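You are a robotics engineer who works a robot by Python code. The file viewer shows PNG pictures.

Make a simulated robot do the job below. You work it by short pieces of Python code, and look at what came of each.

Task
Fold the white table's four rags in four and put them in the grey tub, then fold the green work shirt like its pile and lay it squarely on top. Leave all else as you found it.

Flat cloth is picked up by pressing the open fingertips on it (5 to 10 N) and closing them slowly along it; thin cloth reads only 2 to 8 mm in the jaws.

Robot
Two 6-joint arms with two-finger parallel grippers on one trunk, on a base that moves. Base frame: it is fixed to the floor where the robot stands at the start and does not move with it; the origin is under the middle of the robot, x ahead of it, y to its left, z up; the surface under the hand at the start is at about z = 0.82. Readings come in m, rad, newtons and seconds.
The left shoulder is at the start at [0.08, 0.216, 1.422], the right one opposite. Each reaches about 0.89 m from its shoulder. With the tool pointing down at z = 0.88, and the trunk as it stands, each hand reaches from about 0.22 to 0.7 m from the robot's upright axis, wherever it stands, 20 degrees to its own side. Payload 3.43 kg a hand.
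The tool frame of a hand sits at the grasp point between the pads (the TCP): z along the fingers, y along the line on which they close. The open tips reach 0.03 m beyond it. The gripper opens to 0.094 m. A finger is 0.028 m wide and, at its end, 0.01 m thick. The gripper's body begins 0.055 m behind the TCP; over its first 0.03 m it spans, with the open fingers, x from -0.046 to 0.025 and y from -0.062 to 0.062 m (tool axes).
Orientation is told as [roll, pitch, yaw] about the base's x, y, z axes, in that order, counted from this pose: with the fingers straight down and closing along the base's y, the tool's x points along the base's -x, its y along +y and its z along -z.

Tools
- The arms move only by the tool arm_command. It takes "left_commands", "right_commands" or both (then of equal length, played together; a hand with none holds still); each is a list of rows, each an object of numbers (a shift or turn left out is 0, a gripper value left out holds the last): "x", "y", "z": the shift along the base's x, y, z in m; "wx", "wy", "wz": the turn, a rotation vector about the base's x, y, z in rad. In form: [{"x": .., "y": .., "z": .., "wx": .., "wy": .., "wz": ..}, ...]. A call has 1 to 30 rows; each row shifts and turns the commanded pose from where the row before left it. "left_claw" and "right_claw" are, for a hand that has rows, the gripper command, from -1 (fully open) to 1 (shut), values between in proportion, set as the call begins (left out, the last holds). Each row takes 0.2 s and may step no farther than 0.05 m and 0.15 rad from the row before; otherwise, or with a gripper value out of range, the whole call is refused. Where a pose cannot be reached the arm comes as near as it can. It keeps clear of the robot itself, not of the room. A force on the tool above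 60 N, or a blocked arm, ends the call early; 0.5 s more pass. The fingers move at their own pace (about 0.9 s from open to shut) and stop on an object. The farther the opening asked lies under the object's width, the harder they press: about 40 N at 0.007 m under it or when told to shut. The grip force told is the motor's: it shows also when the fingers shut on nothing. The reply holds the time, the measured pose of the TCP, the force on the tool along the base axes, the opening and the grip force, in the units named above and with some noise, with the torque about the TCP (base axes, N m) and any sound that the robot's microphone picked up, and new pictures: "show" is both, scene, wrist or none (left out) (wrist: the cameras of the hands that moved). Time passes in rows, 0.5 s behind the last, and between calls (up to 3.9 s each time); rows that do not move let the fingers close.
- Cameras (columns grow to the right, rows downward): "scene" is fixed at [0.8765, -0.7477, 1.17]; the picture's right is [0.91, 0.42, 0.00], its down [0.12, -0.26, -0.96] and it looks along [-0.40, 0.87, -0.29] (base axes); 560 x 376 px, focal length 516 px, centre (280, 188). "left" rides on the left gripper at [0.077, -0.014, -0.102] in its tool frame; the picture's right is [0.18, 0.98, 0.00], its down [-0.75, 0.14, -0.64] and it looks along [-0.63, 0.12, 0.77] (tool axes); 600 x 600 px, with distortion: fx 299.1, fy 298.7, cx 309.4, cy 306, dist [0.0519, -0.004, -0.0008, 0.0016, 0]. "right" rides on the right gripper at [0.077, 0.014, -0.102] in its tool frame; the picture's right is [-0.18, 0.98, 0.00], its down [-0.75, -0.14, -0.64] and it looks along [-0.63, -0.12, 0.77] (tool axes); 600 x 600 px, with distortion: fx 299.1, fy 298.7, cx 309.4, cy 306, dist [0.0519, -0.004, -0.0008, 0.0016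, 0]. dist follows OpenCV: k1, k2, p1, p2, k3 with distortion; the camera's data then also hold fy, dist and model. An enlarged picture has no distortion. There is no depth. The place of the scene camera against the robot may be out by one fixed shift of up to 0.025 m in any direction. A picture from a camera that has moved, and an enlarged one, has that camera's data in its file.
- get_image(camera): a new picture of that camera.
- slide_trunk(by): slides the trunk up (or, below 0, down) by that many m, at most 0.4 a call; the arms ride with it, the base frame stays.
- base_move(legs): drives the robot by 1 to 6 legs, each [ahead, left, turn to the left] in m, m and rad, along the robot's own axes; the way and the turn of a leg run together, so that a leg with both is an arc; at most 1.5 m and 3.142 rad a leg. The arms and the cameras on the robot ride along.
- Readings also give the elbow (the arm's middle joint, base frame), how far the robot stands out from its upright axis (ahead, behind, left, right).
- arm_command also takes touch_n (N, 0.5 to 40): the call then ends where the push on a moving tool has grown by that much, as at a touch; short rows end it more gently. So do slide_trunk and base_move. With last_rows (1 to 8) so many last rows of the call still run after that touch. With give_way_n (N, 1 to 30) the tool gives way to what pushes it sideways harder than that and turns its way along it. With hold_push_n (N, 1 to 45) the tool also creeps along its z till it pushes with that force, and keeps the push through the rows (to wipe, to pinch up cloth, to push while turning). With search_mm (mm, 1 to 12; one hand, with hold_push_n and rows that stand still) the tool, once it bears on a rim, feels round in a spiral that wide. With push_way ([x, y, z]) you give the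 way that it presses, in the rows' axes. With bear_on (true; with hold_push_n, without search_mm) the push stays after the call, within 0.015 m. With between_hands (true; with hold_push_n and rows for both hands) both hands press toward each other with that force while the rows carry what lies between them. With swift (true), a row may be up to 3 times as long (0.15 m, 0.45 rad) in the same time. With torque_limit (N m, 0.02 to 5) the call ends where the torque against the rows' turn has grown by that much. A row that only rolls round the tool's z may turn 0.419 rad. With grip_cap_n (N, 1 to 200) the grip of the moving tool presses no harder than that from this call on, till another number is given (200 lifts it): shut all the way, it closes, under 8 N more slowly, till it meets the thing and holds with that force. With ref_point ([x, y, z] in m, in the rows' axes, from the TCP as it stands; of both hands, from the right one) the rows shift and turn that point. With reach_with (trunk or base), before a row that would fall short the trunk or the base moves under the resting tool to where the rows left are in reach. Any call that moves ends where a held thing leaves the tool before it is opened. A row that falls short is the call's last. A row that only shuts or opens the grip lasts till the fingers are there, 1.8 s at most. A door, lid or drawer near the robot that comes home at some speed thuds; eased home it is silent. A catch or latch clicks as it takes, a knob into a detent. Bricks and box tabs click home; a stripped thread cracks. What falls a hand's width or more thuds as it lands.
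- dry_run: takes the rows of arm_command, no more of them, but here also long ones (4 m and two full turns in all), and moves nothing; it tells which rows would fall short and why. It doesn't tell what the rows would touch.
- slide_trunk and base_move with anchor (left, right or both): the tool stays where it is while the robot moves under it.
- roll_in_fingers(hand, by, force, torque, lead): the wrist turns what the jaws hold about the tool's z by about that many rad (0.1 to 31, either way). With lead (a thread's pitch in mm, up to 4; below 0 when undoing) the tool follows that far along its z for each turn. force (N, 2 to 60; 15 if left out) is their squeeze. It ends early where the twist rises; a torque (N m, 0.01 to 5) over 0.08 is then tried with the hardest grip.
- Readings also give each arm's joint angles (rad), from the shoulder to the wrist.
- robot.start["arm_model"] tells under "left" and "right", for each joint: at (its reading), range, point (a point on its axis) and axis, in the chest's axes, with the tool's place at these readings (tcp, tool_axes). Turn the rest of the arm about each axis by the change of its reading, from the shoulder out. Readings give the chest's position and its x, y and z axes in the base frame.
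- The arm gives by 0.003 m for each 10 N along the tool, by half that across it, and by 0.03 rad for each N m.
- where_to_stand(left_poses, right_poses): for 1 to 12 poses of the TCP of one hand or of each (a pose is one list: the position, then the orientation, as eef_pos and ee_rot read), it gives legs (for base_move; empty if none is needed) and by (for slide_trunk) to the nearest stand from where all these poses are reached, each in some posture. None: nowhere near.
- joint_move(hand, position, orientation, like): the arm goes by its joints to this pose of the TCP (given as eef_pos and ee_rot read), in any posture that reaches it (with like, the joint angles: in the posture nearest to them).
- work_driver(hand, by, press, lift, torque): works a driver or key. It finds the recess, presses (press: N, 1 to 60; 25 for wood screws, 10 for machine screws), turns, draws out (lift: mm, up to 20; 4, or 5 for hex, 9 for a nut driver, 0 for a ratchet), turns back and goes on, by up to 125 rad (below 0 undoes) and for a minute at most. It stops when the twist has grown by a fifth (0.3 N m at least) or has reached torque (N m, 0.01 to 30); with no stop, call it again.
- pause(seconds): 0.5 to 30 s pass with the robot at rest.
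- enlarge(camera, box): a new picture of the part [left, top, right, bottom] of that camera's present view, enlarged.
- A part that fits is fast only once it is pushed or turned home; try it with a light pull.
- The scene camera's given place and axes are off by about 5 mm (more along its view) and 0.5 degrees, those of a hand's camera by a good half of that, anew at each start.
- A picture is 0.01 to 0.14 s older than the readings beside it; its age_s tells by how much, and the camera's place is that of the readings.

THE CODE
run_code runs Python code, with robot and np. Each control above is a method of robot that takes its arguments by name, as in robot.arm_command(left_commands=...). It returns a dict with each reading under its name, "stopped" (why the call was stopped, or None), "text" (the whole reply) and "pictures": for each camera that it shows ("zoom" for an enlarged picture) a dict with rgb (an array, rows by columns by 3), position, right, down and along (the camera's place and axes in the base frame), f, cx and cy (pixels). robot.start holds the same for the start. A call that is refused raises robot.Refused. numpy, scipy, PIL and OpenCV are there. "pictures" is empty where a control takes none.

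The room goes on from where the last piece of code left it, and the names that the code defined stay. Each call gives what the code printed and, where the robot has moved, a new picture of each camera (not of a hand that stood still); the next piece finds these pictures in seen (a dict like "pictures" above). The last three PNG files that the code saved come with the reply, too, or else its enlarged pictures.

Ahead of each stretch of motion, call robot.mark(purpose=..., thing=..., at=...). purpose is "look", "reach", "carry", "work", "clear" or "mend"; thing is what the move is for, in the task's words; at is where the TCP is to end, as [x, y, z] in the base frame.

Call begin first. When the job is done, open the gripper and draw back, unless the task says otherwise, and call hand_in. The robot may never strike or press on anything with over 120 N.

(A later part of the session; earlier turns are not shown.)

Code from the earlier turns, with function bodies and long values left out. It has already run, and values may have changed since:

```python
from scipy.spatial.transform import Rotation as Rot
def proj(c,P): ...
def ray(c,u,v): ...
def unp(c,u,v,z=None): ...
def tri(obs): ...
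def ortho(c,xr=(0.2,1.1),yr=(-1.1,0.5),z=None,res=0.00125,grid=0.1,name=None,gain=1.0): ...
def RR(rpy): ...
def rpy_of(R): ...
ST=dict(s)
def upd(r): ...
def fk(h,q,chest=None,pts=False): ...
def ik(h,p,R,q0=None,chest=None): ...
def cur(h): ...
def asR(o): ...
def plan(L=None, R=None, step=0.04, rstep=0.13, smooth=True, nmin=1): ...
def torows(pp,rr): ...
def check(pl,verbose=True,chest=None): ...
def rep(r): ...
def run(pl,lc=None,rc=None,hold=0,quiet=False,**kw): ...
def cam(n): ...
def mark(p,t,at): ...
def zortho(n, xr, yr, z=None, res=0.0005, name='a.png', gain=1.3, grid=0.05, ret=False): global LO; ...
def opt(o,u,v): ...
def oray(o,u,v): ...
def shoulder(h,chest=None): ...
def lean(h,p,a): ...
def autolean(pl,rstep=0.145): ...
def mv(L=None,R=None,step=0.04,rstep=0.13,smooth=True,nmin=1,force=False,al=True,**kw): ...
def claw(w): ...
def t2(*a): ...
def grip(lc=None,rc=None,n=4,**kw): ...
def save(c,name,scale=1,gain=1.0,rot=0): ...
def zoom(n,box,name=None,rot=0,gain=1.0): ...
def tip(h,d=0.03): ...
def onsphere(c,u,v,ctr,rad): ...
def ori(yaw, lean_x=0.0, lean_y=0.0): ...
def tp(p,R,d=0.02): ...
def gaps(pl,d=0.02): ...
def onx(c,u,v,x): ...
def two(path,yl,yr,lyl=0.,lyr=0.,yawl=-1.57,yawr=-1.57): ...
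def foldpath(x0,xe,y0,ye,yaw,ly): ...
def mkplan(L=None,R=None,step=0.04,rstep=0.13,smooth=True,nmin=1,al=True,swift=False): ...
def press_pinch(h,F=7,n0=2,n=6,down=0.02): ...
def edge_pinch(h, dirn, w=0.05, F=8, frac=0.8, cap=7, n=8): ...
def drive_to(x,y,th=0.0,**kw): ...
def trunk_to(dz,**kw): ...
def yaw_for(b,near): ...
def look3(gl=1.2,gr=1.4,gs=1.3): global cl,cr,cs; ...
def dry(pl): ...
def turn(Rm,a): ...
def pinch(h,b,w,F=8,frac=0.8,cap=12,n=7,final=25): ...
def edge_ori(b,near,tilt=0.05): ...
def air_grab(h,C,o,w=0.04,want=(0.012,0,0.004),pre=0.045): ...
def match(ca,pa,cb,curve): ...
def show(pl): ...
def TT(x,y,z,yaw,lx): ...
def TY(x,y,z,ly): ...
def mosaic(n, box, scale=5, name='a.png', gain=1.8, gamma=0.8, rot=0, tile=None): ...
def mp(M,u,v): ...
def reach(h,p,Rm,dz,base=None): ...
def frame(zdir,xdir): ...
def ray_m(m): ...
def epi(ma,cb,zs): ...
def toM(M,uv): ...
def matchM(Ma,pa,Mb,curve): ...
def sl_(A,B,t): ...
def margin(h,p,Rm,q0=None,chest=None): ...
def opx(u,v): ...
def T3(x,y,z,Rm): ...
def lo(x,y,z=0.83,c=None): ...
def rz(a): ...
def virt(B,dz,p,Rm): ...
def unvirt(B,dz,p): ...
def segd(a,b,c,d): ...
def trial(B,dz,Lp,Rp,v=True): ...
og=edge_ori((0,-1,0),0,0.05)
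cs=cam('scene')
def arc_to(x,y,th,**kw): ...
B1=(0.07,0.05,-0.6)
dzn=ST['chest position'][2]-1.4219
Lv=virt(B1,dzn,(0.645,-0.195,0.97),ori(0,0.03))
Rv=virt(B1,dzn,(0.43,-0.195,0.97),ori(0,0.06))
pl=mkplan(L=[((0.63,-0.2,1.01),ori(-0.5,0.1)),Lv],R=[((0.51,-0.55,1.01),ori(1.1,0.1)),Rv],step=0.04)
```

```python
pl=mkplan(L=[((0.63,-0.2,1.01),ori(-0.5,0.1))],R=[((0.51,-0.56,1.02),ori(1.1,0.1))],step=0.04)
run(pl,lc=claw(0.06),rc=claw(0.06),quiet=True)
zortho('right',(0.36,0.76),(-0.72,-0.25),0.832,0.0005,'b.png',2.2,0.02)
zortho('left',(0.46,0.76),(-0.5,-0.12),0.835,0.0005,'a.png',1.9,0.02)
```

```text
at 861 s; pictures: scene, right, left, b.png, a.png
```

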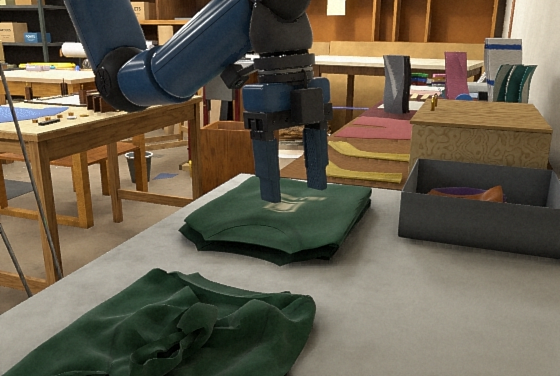

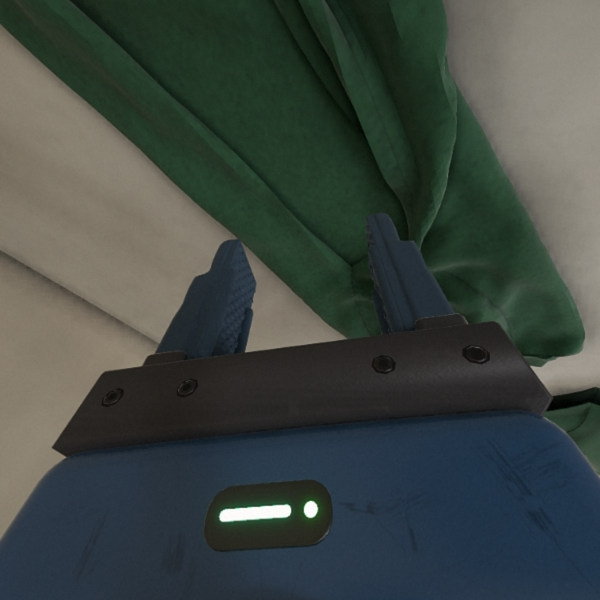

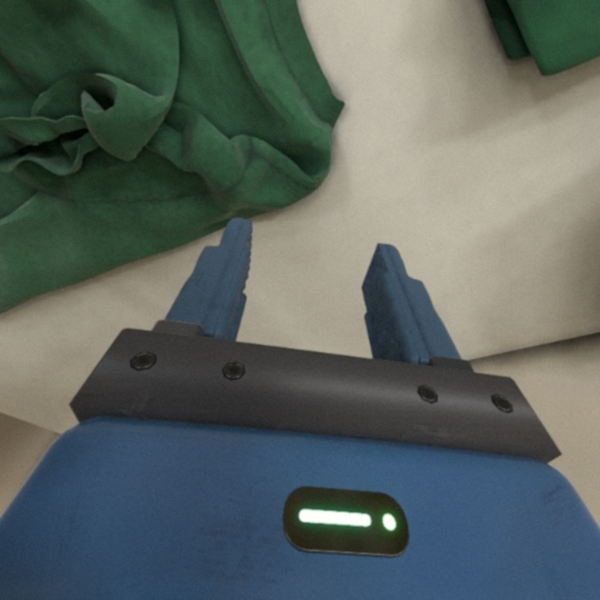

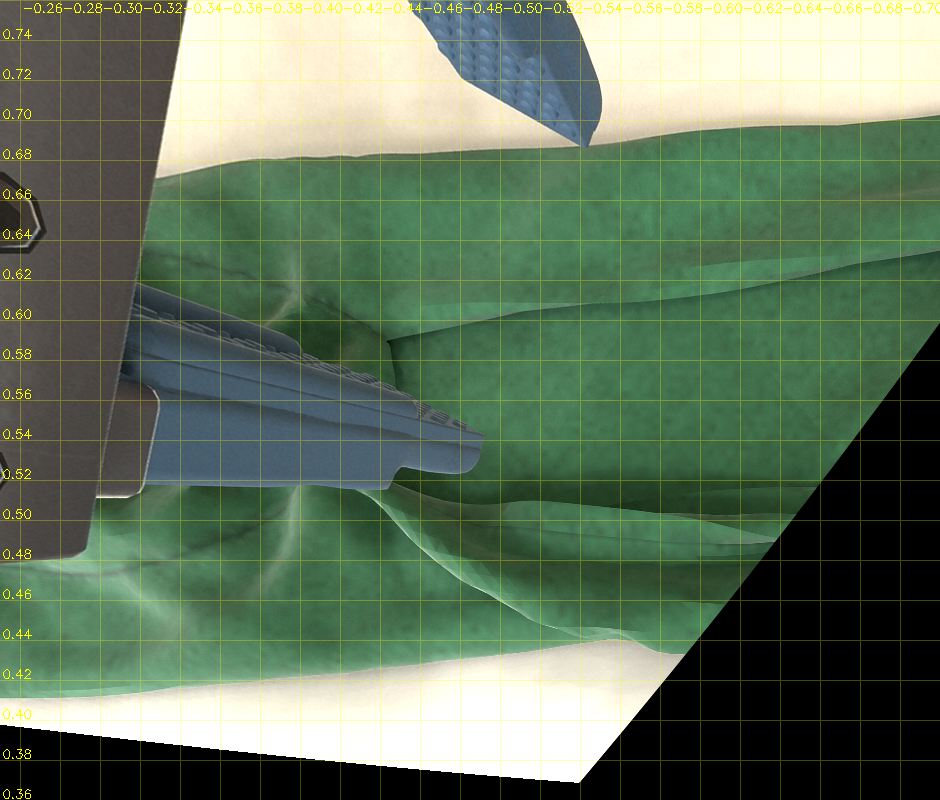

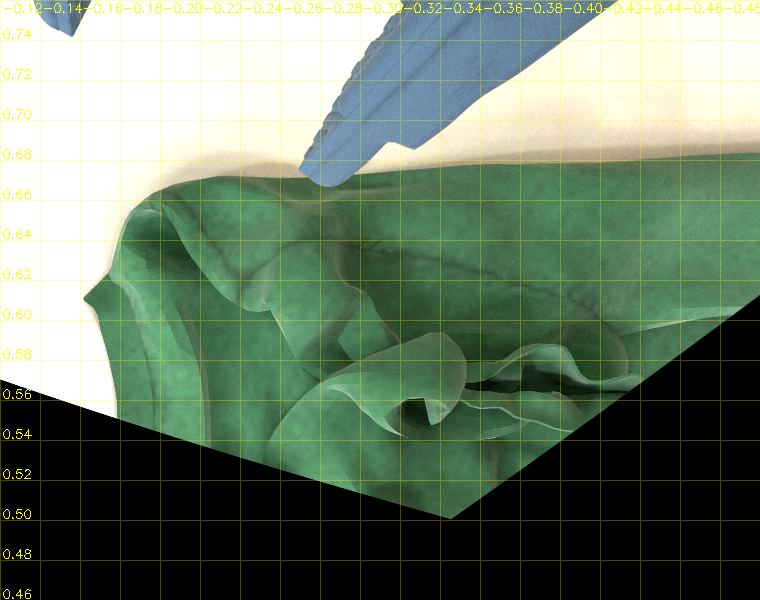

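```python
M=mosaic('right',[220,0,540,320],3,'a.png',2.6,0.8)
cr1=cam('right');print(cr1['position'])
```

```text
[ 0.4381 -0.6185  1.1079]
at 861 s; pictures: a.png
```

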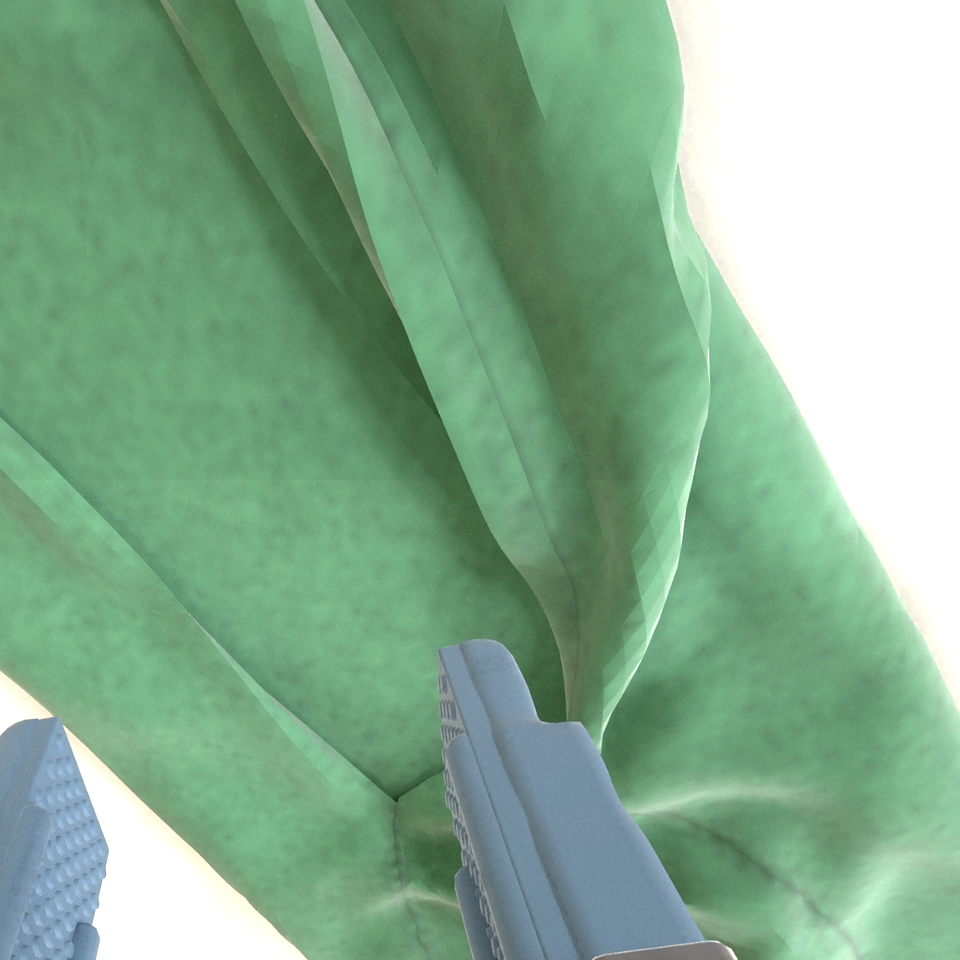

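```python
pl=mkplan(L=[Lv],R=[Rv],step=0.04)
print(check(pl),dry(pl));run(pl,quiet=True)
arc_to(*B1)
print(ST['stands out'])
zortho('left',(0.56,0.74),(-0.31,-0.11),0.83,0.00025,'a.png',1.9,0.02)
zortho('right',(0.35,0.53),(-0.31,-0.11),0.83,0.00025,'b.png',2.2,0.02)
M=mosaic('scene',[100,235,330,345],5,'c.png',1.7,0.8)
```

```text
left rows 9 worst 0.0000 m 0.000 rad at 9 max joint step 0.11 q [-0.18  0.56  0.    1.29 -0.02 -1.83  0.78]
right rows 9 worst 0.0000 m 0.000 rad at 1 max joint step 0.14 q [-0.54  0.19  0.    1.85  0.   -1.99 -0.06]
every row is in reach
True True
t=866.0 stop=None
  L p=[ 0.6432 -0.2025  0.9703] rot=[ 0.004 -0.03  -0.009] F=[-1.  -0.1  1.5] open=0.0598 g=0
  R p=[ 0.4291 -0.2013  0.9701] rot=[ 0.002 -0.061 -0.011] F=[-1.6  0.1 -0.1] open=0.0598 g=0
  base [0.0724, 0.0472, -0.602] [0.0704, 0.0482, 1.4113]
[0.66, 0.35, 0.36, 0.37]
at 866 s; pictures: scene, right, left, a.png, b.png, c.png
```

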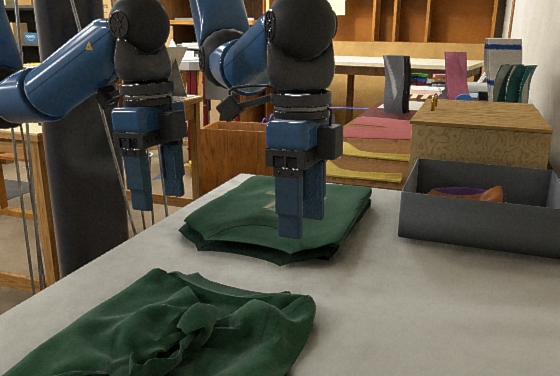

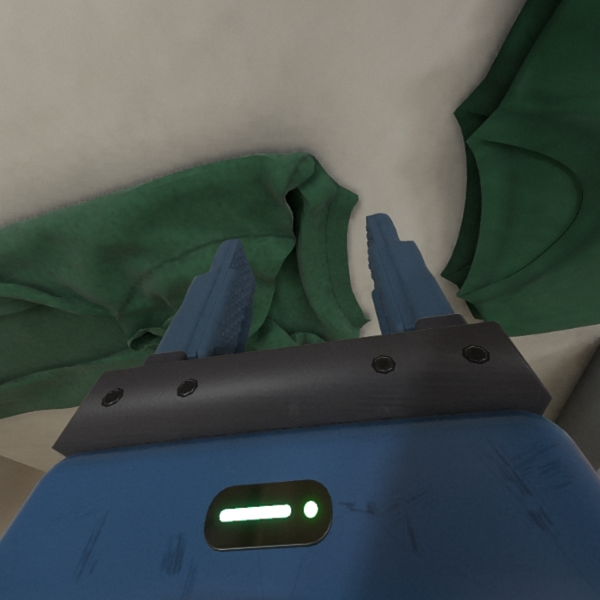

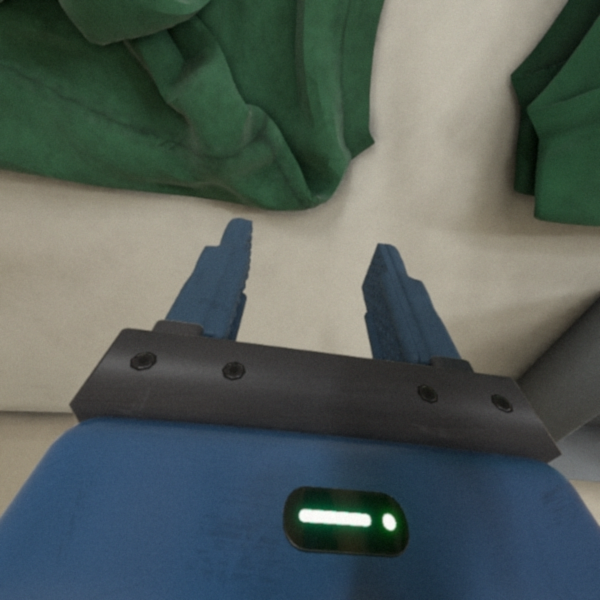

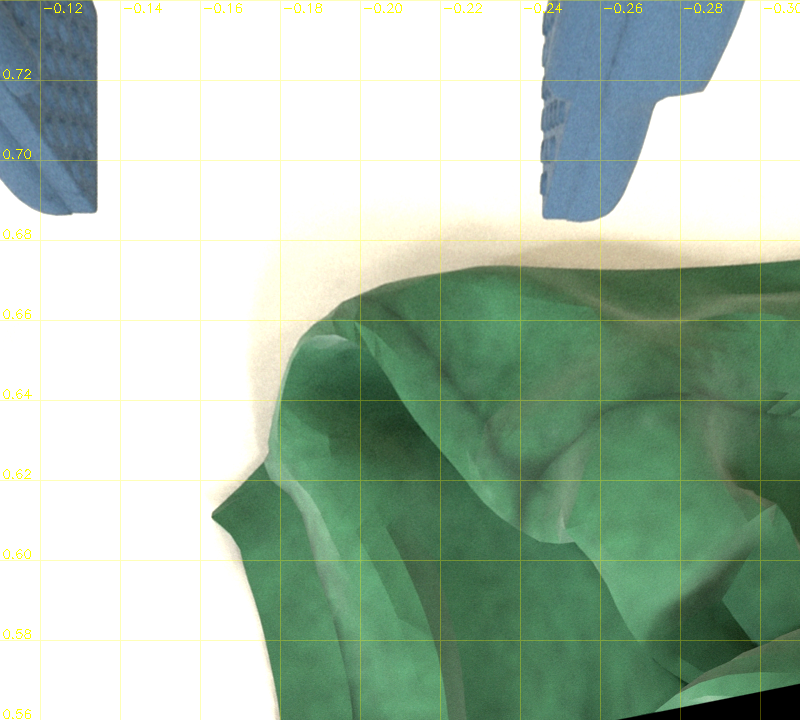

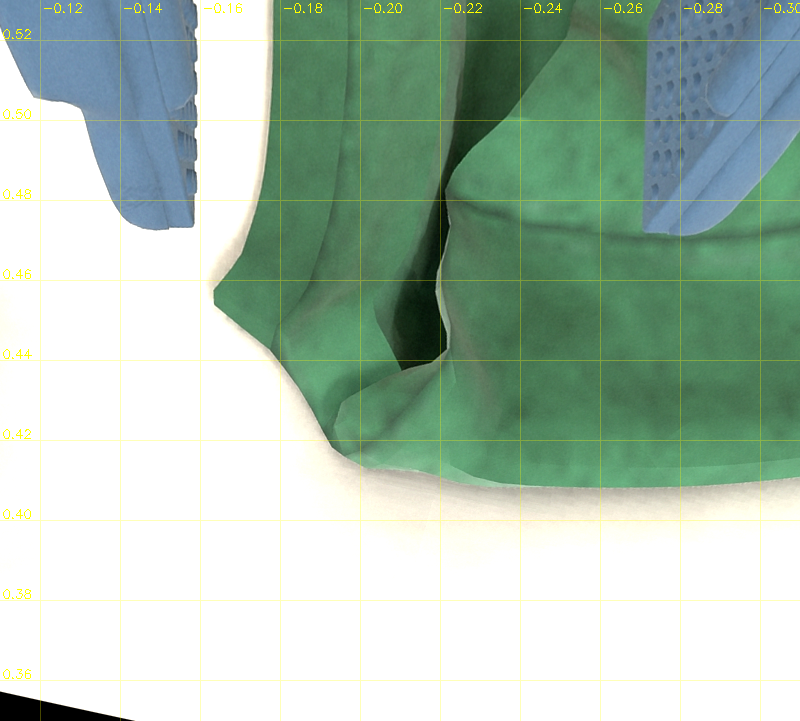

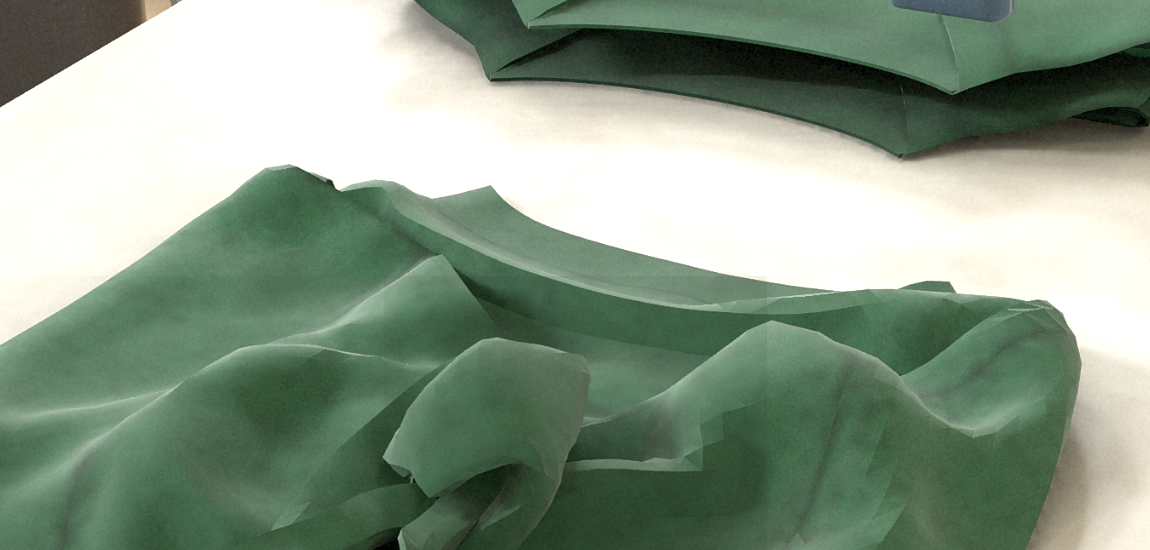

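```python
bS=(0.0,-1,0);oS=edge_ori(bS,0.0,0.075)
pl=mkplan(L=[((0.651,-0.194,0.905),oS),((0.652,-0.195,0.857),oS)],R=[((0.428,-0.199,0.905),oS),((0.428,-0.200,0.857),oS)],step=0.022)
print(check(pl),dry(pl));run(pl,lc=claw(0.057),rc=claw(0.06))
zoom('left',[170,110,490,380],'a.png',gain=1.8)
zoom('right',[130,110,450,380],'b.png',gain=2.2)
M=mosaic('scene',[100,235,330,345],5,'c.png',1.7,0.8)
```

```text
left rows 6 worst 0.0000 m 0.000 rad at 4 max joint step 0.08 q [-0.14  0.54  0.    0.96  0.06 -1.45  0.74]
right rows 6 worst 0.0000 m 0.000 rad at 1 max joint step 0.06 q [-0.58  0.16  0.    1.53 -0.08 -1.69 -0.04]
every row is in reach
True True
t=868.2 stop=None
  L p=[ 0.6522 -0.1931  0.8579] rot=[-0.08  -0.003  0.002] F=[-1.8 -0.6  1. ] open=0.0568 g=0
  R p=[ 0.4273 -0.1985  0.8573] rot=[-0.079  0.004  0.   ] F=[-0.2  0.4  0.9] open=0.0598 g=0
  left joints allow a turn about the tool's z of: [3.665, -2.269]
  right joints allow a turn about the tool's z of: [2.967, -2.967]
at 868 s; pictures: scene, right, left, a.png, b.png, c.png
```

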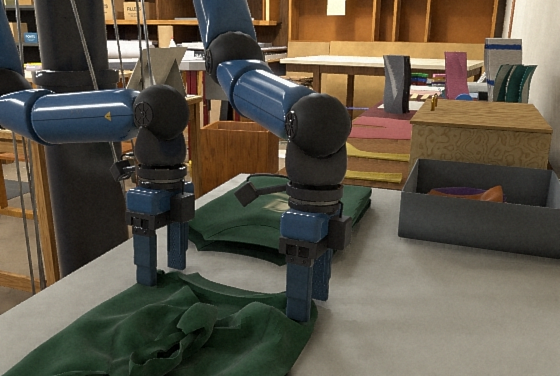

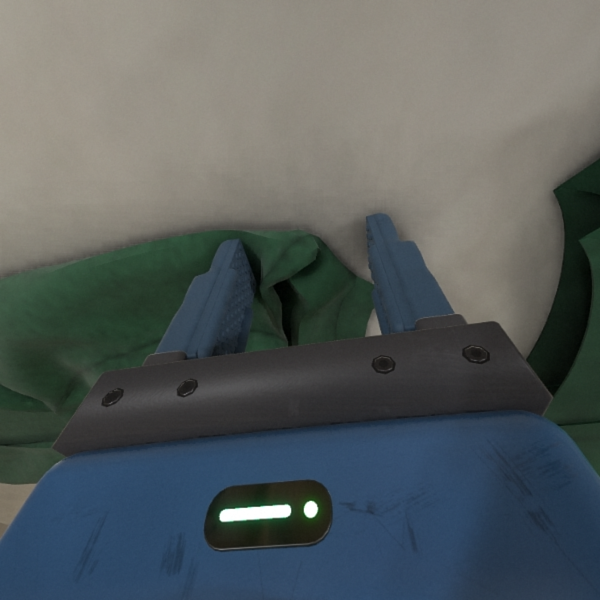

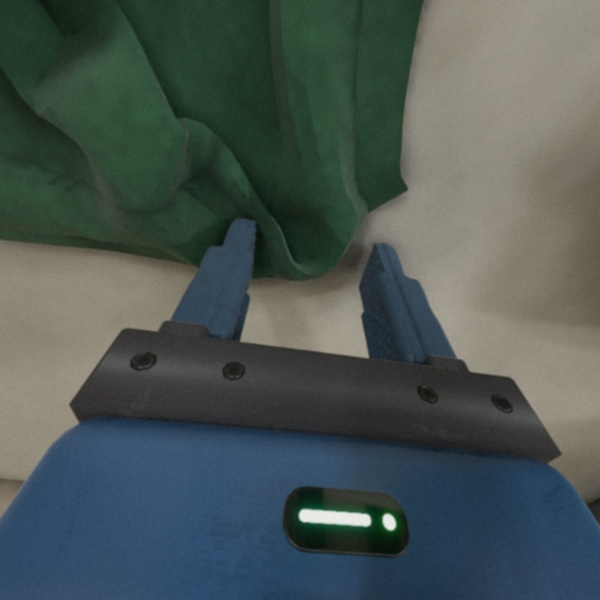

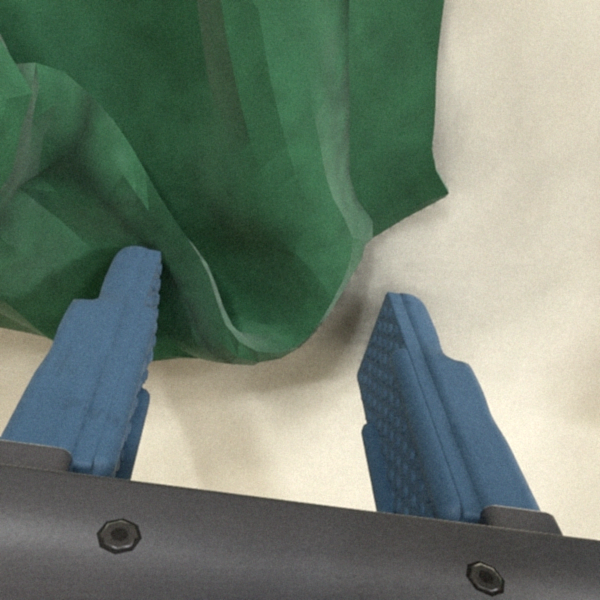

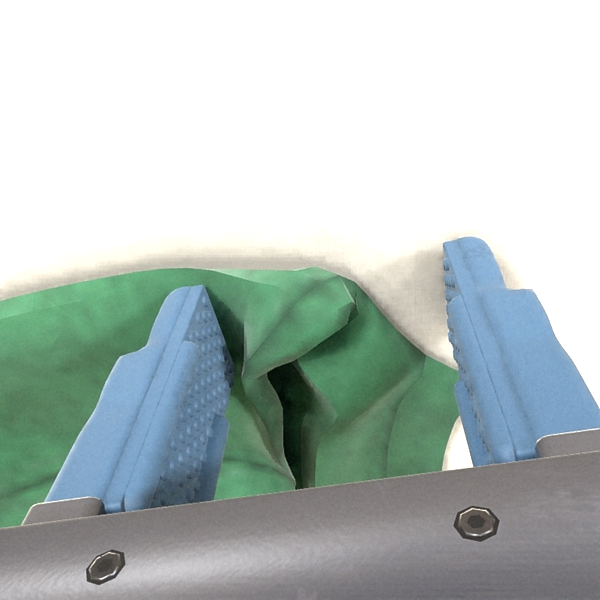

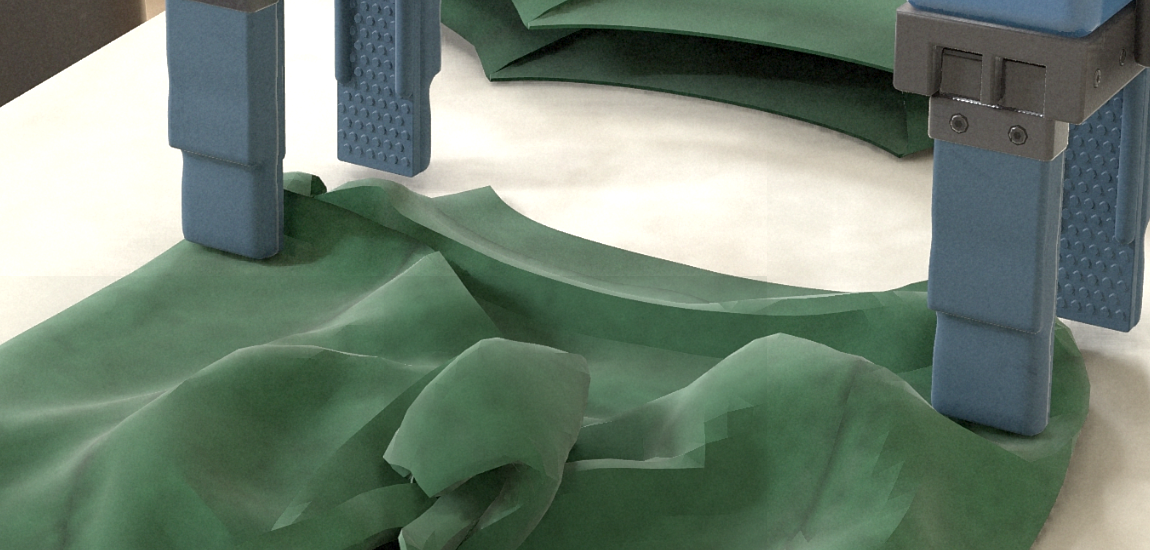

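```python
def pinch2(bL,wL,bR,wR,F=8,frac=0.8,cap=12,n=8,final=25):
    a={}
    for h,b,w in (('left',bL,wL),('right',bR,wR)):
        b=np.array(b,float)/np.linalg.norm(b);d=b*(w-0.008)/2*frac;m=n-2
        a[h+'_commands']=[{'x':0.}]+[dict(x=d[0]/m,y=d[1]/m)]*m+[{'x':0.}];a[h+'_claw']=1
    r=upd(robot.arm_command(**a,hold_push_n=F,grip_cap_n=cap));rep(r)
    return grip(lc=1,rc=1,n=3,grip_cap_n=final)
pinch2(bS,0.057,bS,0.06,F=8,frac=0.7)
mark('work','green work shirt (half fold)',[0.645,-0.52,0.87])
pL,_=cur('left');pR,_=cur('right')
mv(L=[(pL+[0,0.012,0.05],ori(0,0.0,-0.15))],R=[(pR+[0,0.012,0.05],ori(0,0.0,-0.15))],step=0.016)
zoom('left',[170,60,490,380],'a.png',gain=1.8)
zoom('right',[130,110,450,380],'b.png',gain=1.6)
M=mosaic('scene',[100,215,330,345],5,'c.png',1.7,0.8)
```

```text
t=874.2 stop=None
  L p=[ 0.6517 -0.2102  0.8558] rot=[-0.077 -0.002  0.003] F=[0.9 3.9 7.1] open=0.0042 g=11
  R p=[ 0.4272 -0.2158  0.8536] rot=[-0.077 -0.003  0.002] F=[-1.1  1.9  7.4] open=0.0043 g=8
  left joints allow a turn about the tool's z of: [3.665, -2.094]
  right joints allow a turn about the tool's z of: [2.967, -2.793]
t=875.2 stop=None
  L p=[ 0.6521 -0.2107  0.8557] rot=[-0.08  -0.002  0.003] F=[0.2 2.3 7.8] open=0.0038 g=22
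  R p=[ 0.4271 -0.2162  0.8536] rot=[-0.082 -0.004  0.002] F=[-1.2  1.2  7.1] open=0.0035 g=25
  left joints allow a turn about the tool's z of: [3.665, -2.094]
  right joints allow a turn about the tool's z of: [2.967, -2.793]
t=876.7 stop=None
  L p=[ 0.6518 -0.1991  0.9022] rot=[-0.145  0.    -0.002] F=[ 0.1  1.3 -0.9] open=0.0036 g=22
  R p=[ 0.4273 -0.2055  0.9005] rot=[-0.145  0.004  0.002] F=[-1.9  0.6 -0.6] open=0.0035 g=25
  left joints allow a turn about the tool's z of: [3.665, -2.269]
  right joints allow a turn about the tool's z of: [2.967, -2.967]
at 877 s; pictures: scene, right, left, a.png, b.png, c.png
```

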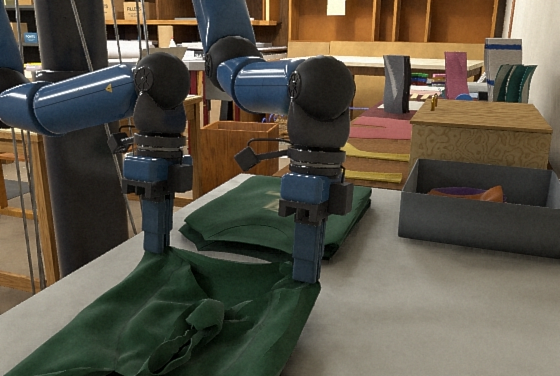

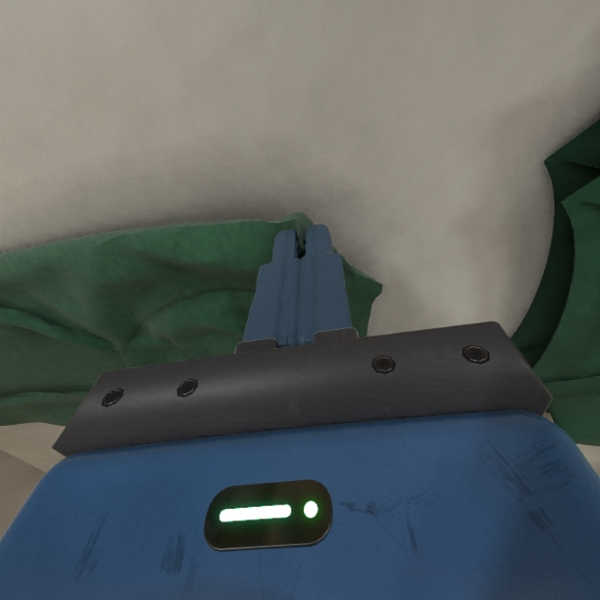

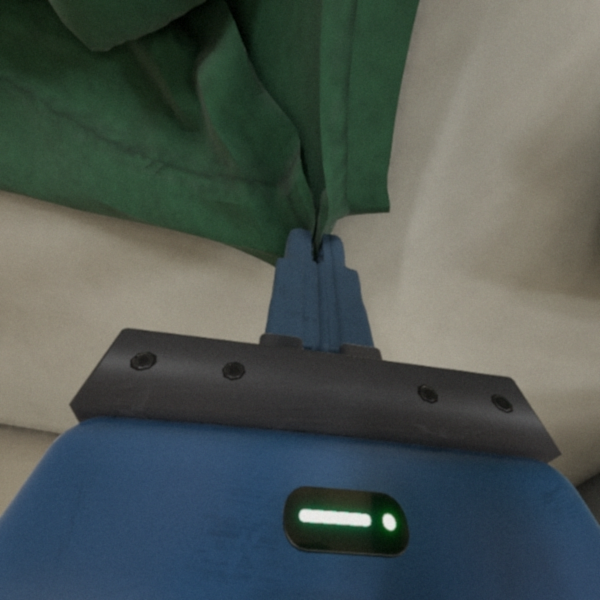

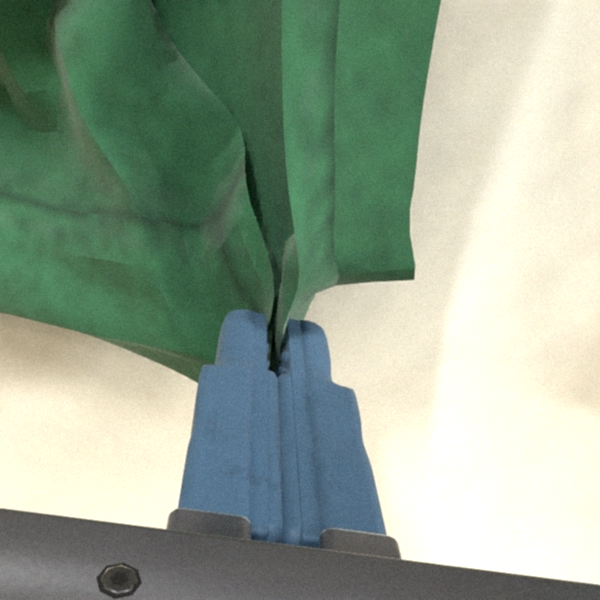

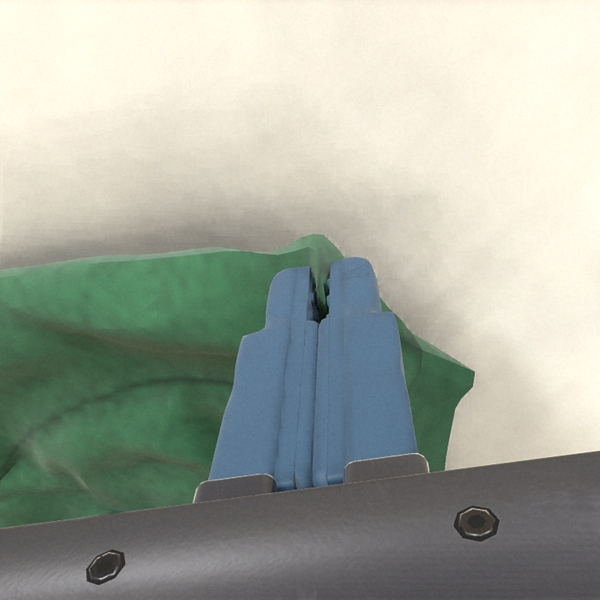

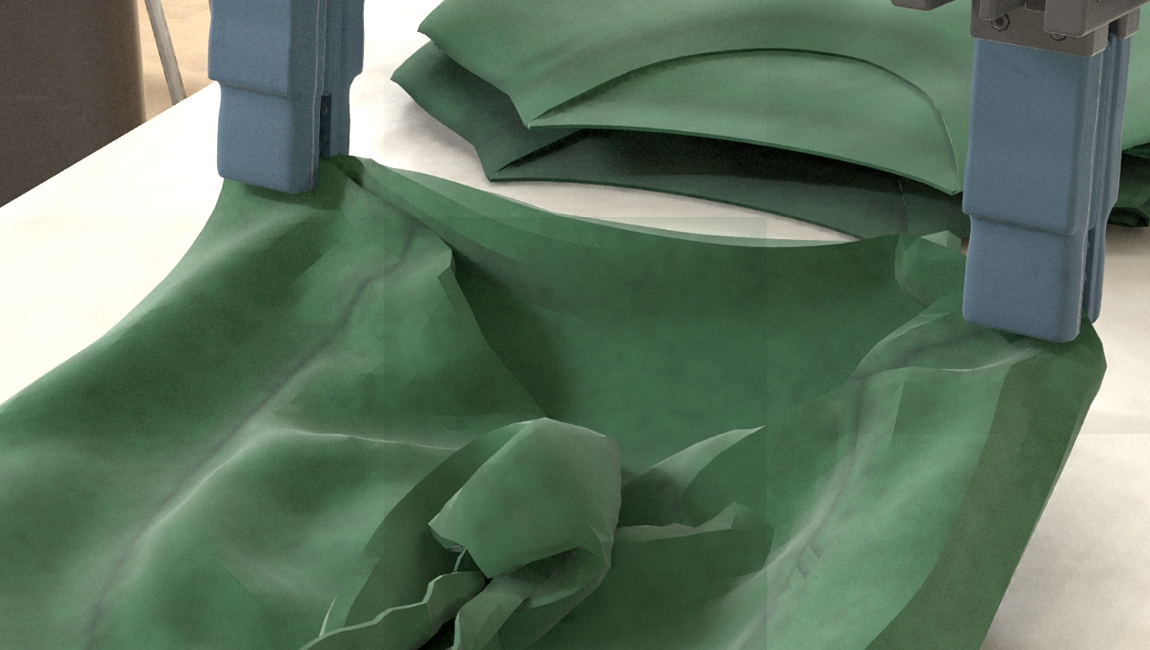

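```python
pl=mkplan(L=[((0.652,-0.17,0.99),ori(0,0.05,-0.3)),((0.645,-0.07,1.095),ori(0,0.25,-0.35))],R=[((0.415,-0.175,0.99),ori(0,0.1,-0.3)),((0.405,-0.08,1.095),ori(0,0.35,-0.3))],step=0.025)
print(check(pl),dry(pl),gaps(pl,0.025))
show(pl)
```

```text
left rows 10 worst 0.0000 m 0.000 rad at 6 max joint step 0.12 q [ 0.11  0.29  0.    2.1   0.2  -1.99  0.62]
right rows 10 worst 0.0000 m 0.000 rad at 7 max joint step 0.09 q [-1.07  0.12  0.    2.28 -0.51 -1.96  0.2 ]
right hand would fall short: row 9, 10 (row 9: the arm would meet the robot's body; short by 0.005 m and 0.0 rad; no clear posture reaches the last pose from here; it does with the base 0.0 m ahead and 0.1 to the left; it does with the tool turned by [0.227, 0.0, 0.14] rad about the base axes; with reach_with the robot looks for a place from which the rows are in reach)
True False [0.225 0.228 0.231 0.234 0.235 0.236 0.236 0.237 0.236 0.235 0.234]
l 0 [ 0.652 -0.199  0.902] [-0.   -0.14 -0.99] [-0.12  0.51  0.    1.16  0.11 -1.57  0.73] 0.000 0.00
l 1 [ 0.652 -0.194  0.926] [ 0.01 -0.18 -0.98] [-0.11  0.47  0.    1.28  0.13 -1.62  0.73] 0.000 0.00
l 2 [ 0.652 -0.188  0.949] [ 0.02 -0.22 -0.97] [-0.09  0.45  0.    1.39  0.16 -1.67  0.72] 0.000 0.00
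l 3 [ 0.652 -0.179  0.97 ] [ 0.04 -0.26 -0.97] [-0.07  0.42  0.    1.49  0.18 -1.72  0.72] 0.000 0.00
l 4 [ 0.652 -0.17   0.991] [ 0.05 -0.3  -0.95] [-0.04  0.4   0.    1.58  0.21 -1.76  0.71] 0.000 0.00
l 5 [ 0.652 -0.158  1.01 ] [ 0.08 -0.3  -0.95] [-0.03  0.38  0.    1.67  0.2  -1.8   0.71] 0.000 0.00
l 6 [ 0.651 -0.145  1.029] [ 0.12 -0.31 -0.94] [-0.01  0.36  0.    1.76  0.19 -1.84  0.7 ] 0.000 0.00
l 7 [ 0.65  -0.129  1.047] [ 0.15 -0.32 -0.94] [ 0.01  0.35  0.    1.85  0.19 -1.88  0.68] 0.000 0.00
l 8 [ 0.648 -0.111  1.064] [ 0.18 -0.33 -0.93] [ 0.04  0.33  0.    1.94  0.19 -1.92  0.67] 0.000 0.00
l 9 [ 0.647 -0.091  1.08 ] [ 0.21 -0.33 -0.92] [ 0.07  0.31  0.    2.02  0.19 -1.96  0.64] 0.000 0.00
l 10 [ 0.645 -0.07   1.095] [ 0.24 -0.34 -0.91] [ 0.11  0.29  0.    2.1   0.2  -1.99  0.62] 0.000 0.00
r 0 [ 0.427 -0.206  0.9  ] [-0.   -0.14 -0.99] [-0.6   0.17  0.    1.65 -0.15 -1.82 -0.05] 0.000 0.00
r 1 [ 0.424 -0.2    0.925] [ 0.02 -0.18 -0.98] [-0.63  0.16  0.    1.74 -0.19 -1.87 -0.04] 0.000 0.00
r 2 [ 0.42  -0.193  0.948] [ 0.05 -0.22 -0.97] [-0.67  0.15  0.    1.82 -0.24 -1.92 -0.03] 0.000 0.00
r 3 [ 0.417 -0.184  0.97 ] [ 0.07 -0.26 -0.96] [-0.71  0.15  0.    1.88 -0.29 -1.97 -0.02] 0.000 0.00
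r 4 [ 0.415 -0.175  0.991] [ 0.14 -0.3  -0.95] [-0.76  0.13  0.    1.96 -0.35 -1.98  0.  ] 0.000 0.00
r 5 [ 0.413 -0.163  1.01 ] [ 0.22 -0.29 -0.93] [-0.8   0.11  0.    2.05 -0.36 -1.97  0.03] 0.000 0.00
r 6 [ 0.411 -0.15   1.029] [ 0.29 -0.29 -0.91] [-0.84  0.1   0.    2.12 -0.39 -1.96  0.06] 0.000 0.00
r 7 [ 0.409 -0.135  1.047] [ 0.33 -0.28 -0.9 ] [-0.89  0.11  0.    2.17 -0.41 -1.98  0.08] 0.000 0.00
r 8 [ 0.407 -0.118  1.064] [ 0.4  -0.27 -0.87] [-0.94  0.1   0.    2.22 -0.44 -1.96  0.12] 0.000 0.00
r 9 [ 0.406 -0.1    1.08 ] [ 0.44 -0.27 -0.86] [-1.    0.12  0.    2.25 -0.47 -1.98  0.15] 0.000 0.00
r 10 [ 0.405 -0.08   1.095] [ 0.51 -0.25 -0.83] [-1.07  0.12  0.    2.28 -0.51 -1.96  0.2 ] 0.000 0.00
at 877 s; pictures: scene
```

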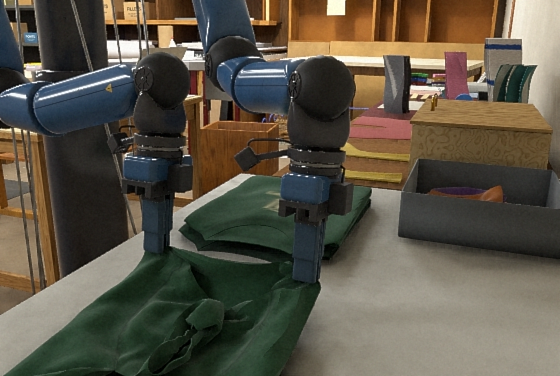

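```python
pl=mkplan(L=[((0.653,-0.17,0.975),ori(0,0.05,-0.25)),((0.652,-0.095,1.05),ori(0,0.2,-0.25))],R=[((0.417,-0.178,0.975),ori(0,0.1,-0.22)),((0.412,-0.108,1.05),ori(0,0.3,-0.15))],step=0.025)
ok=check(pl) and dry(pl);print(gaps(pl,0.025))
if ok:
    run(pl)
    trunk_to(0.08)
    M=mosaic('scene',[0,120,360,376],3,'c.png',1.7,0.8)
```

```text
left rows 8 worst 0.0000 m 0.000 rad at 8 max joint step 0.12 q [ 0.03  0.31  0.    1.92  0.11 -1.93  0.62]
right rows 8 worst 0.0000 m 0.000 rad at 6 max joint step 0.09 q [-0.88  0.1   0.    2.19 -0.25 -1.96  0.15]
every row is in reach
[0.225 0.229 0.232 0.234 0.236 0.236 0.237 0.237 0.236]
t=878.8 stop=None
  L p=[ 0.6521 -0.0948  1.0496] rot=[-0.258 -0.196  0.023] F=[-3.6  2.7  0.7] open=0.0036 g=22
  R p=[ 0.4124 -0.1082  1.0495] rot=[-0.141 -0.375  0.019] F=[-0.3  0.3 -1.9] open=0.0035 g=25
  left joints allow a turn about the tool's z of: [3.491, -2.269]
  right joints allow a turn about the tool's z of: [2.793, -3.142]
t=880.5 stop=None
  L p=[ 0.6512 -0.0941  1.1399] rot=[-0.258 -0.196  0.023] F=[-0.1  1.7  1. ] open=0.0036 g=22
  R p=[ 0.4124 -0.108   1.1395] rot=[-0.141 -0.374  0.019] F=[-0.5 -0.5 -1.3] open=0.0035 g=25
at 881 s; pictures: scene, right, left, c.png
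```

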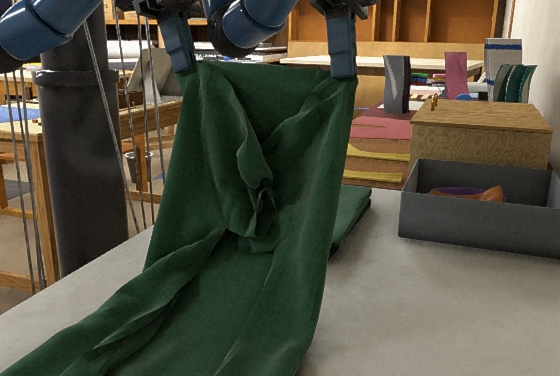

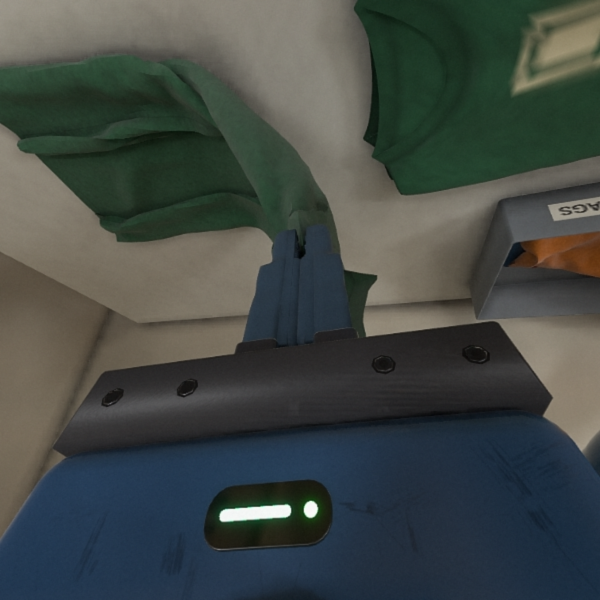

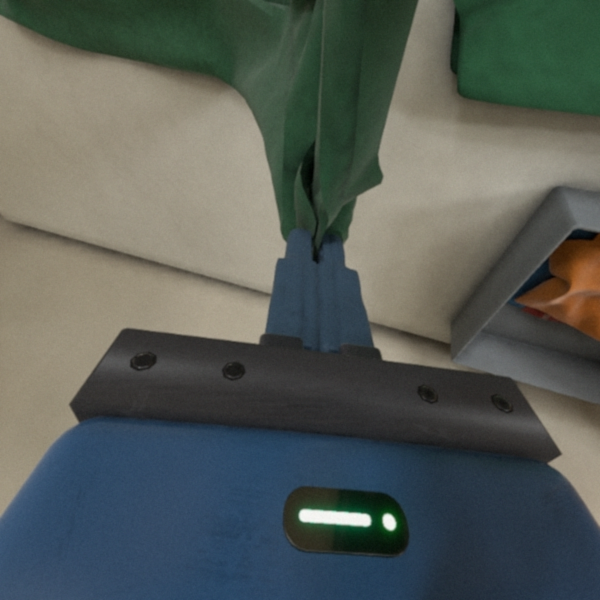

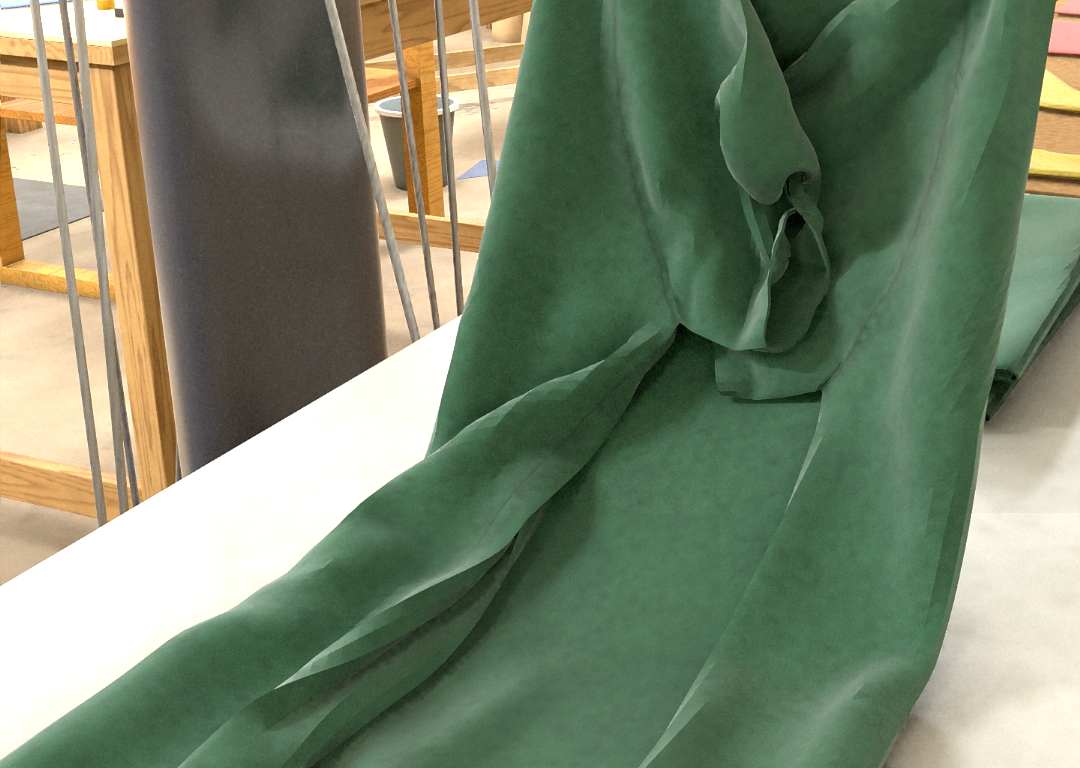

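```python
zortho('right',(0.34,0.78),(-0.68,-0.15),0.825,0.0006,'b.png',2.0,0.02)
M=mosaic('scene',[140,20,400,200],4.2,'c.png',1.7,0.8)
zoom('left',[200,0,460,300],'a.png',gain=1.8)
```

```text
at 883 s; pictures: b.png, c.png, a.png
```

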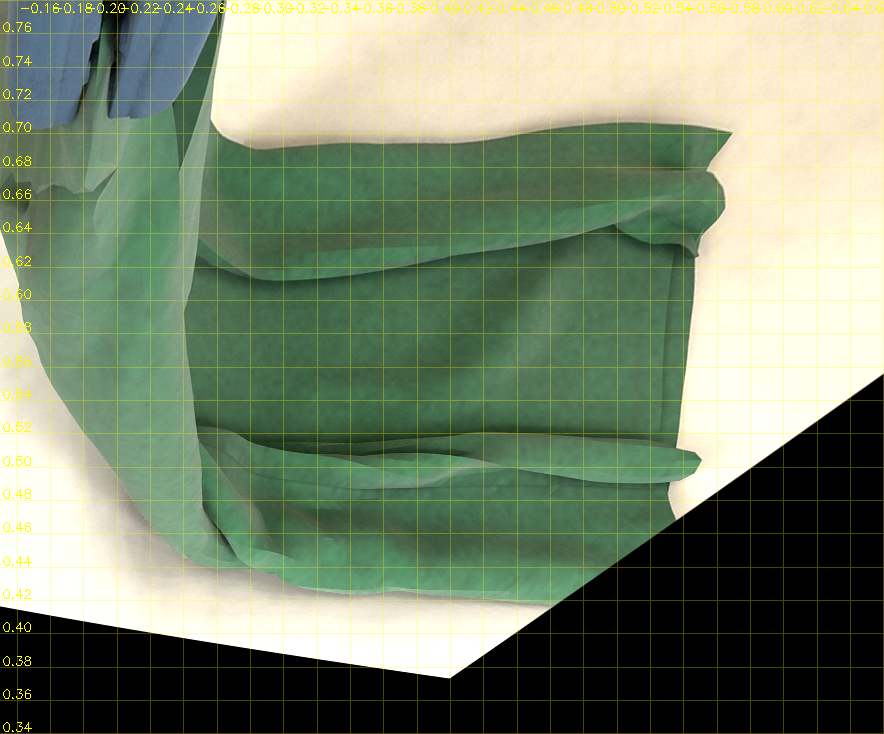

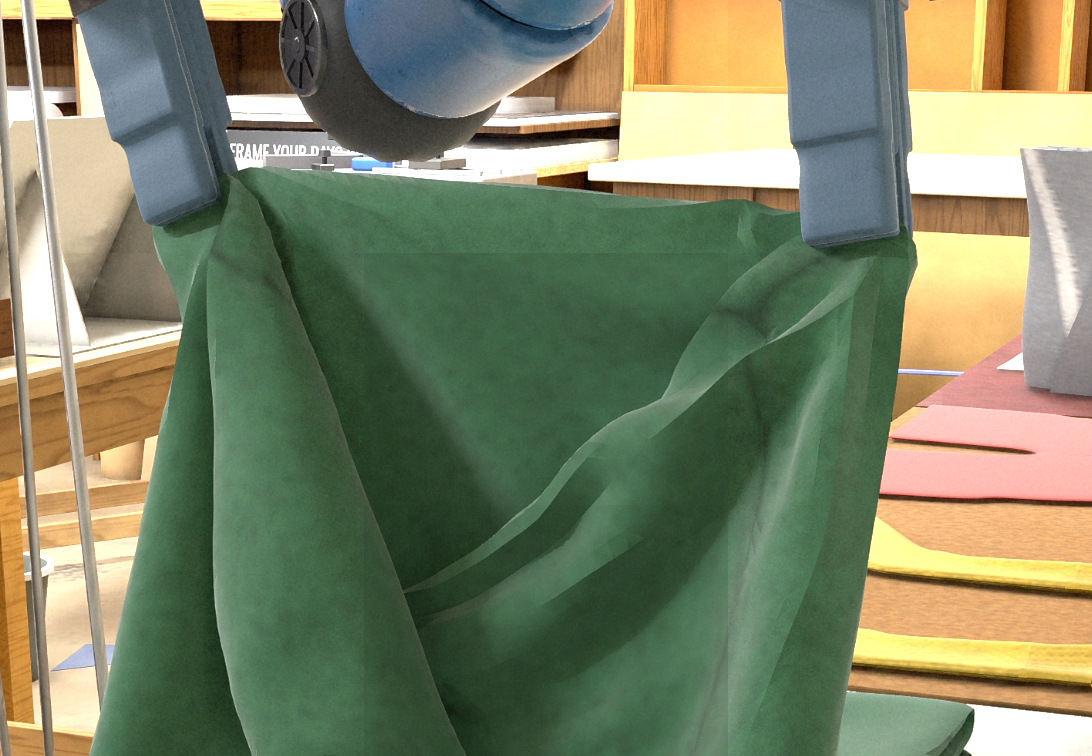

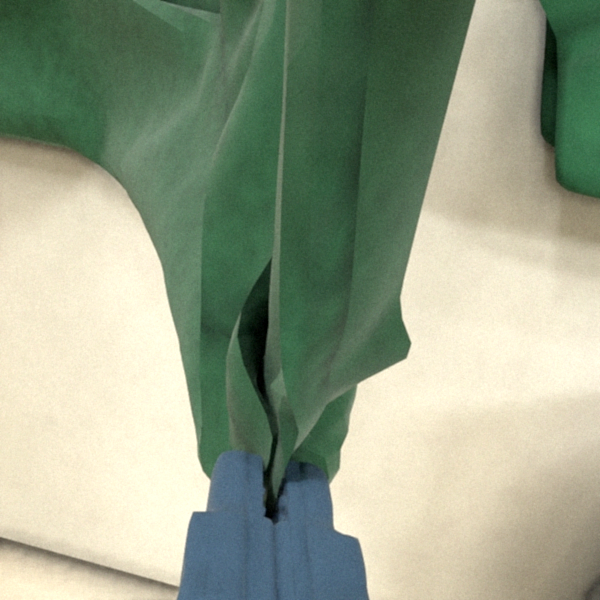

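```python
B2=(0.09,-0.27,-0.6)
for dz in (-0.1,):
    trial(B2,dz,T3(0.678,-0.512,0.85,ori(0,0,0.45)),T3(0.442,-0.512,0.85,ori(0,0,0.45)))
trunk_to(-0.01)
M=mosaic('scene',[0,120,380,376],3,'a.png',1.7,0.8)
arc_to(*B2)
M=mosaic('scene',[0,120,380,376],3,'c.png',1.7,0.8)
```

```text
(0.09, -0.27, -0.6) -0.1 NO  clear 0.187  l q=[-0.27, 0.95, 0.48, -0.29, -1.78, 0.86] e=0.000/0.00 elb=[0.48, -0.38, 1.14] r q=[-0.31, 0.22, 1.72, 0.49, -2.01, -0.09] e=0.004/0.03 elb=[0.14, -0.52, 0.98]
t=885.0 stop=None
  L p=[ 0.6514 -0.0947  1.0504] rot=[-0.258 -0.196  0.023] F=[-1.9  2.2  1.6] open=0.0036 g=22
  R p=[ 0.4125 -0.1081  1.0506] rot=[-0.141 -0.374  0.019] F=[-1.8  0.7 -0.6] open=0.0035 g=25
t=888.0 stop=None
  L p=[ 0.6679 -0.4116  1.0496] rot=[-0.257 -0.195  0.021] F=[-2.6  2.3 -0.7] open=0.0036 g=22
  R p=[ 0.4288 -0.4246  1.0496] rot=[-0.14  -0.373  0.017] F=[-0.3  0.7 -0.5] open=0.0035 g=25
  base [0.0845, -0.2675, -0.602] [0.0873, -0.2659, 1.4118]
at 888 s; pictures: scene, right, left, a.png, c.png
```

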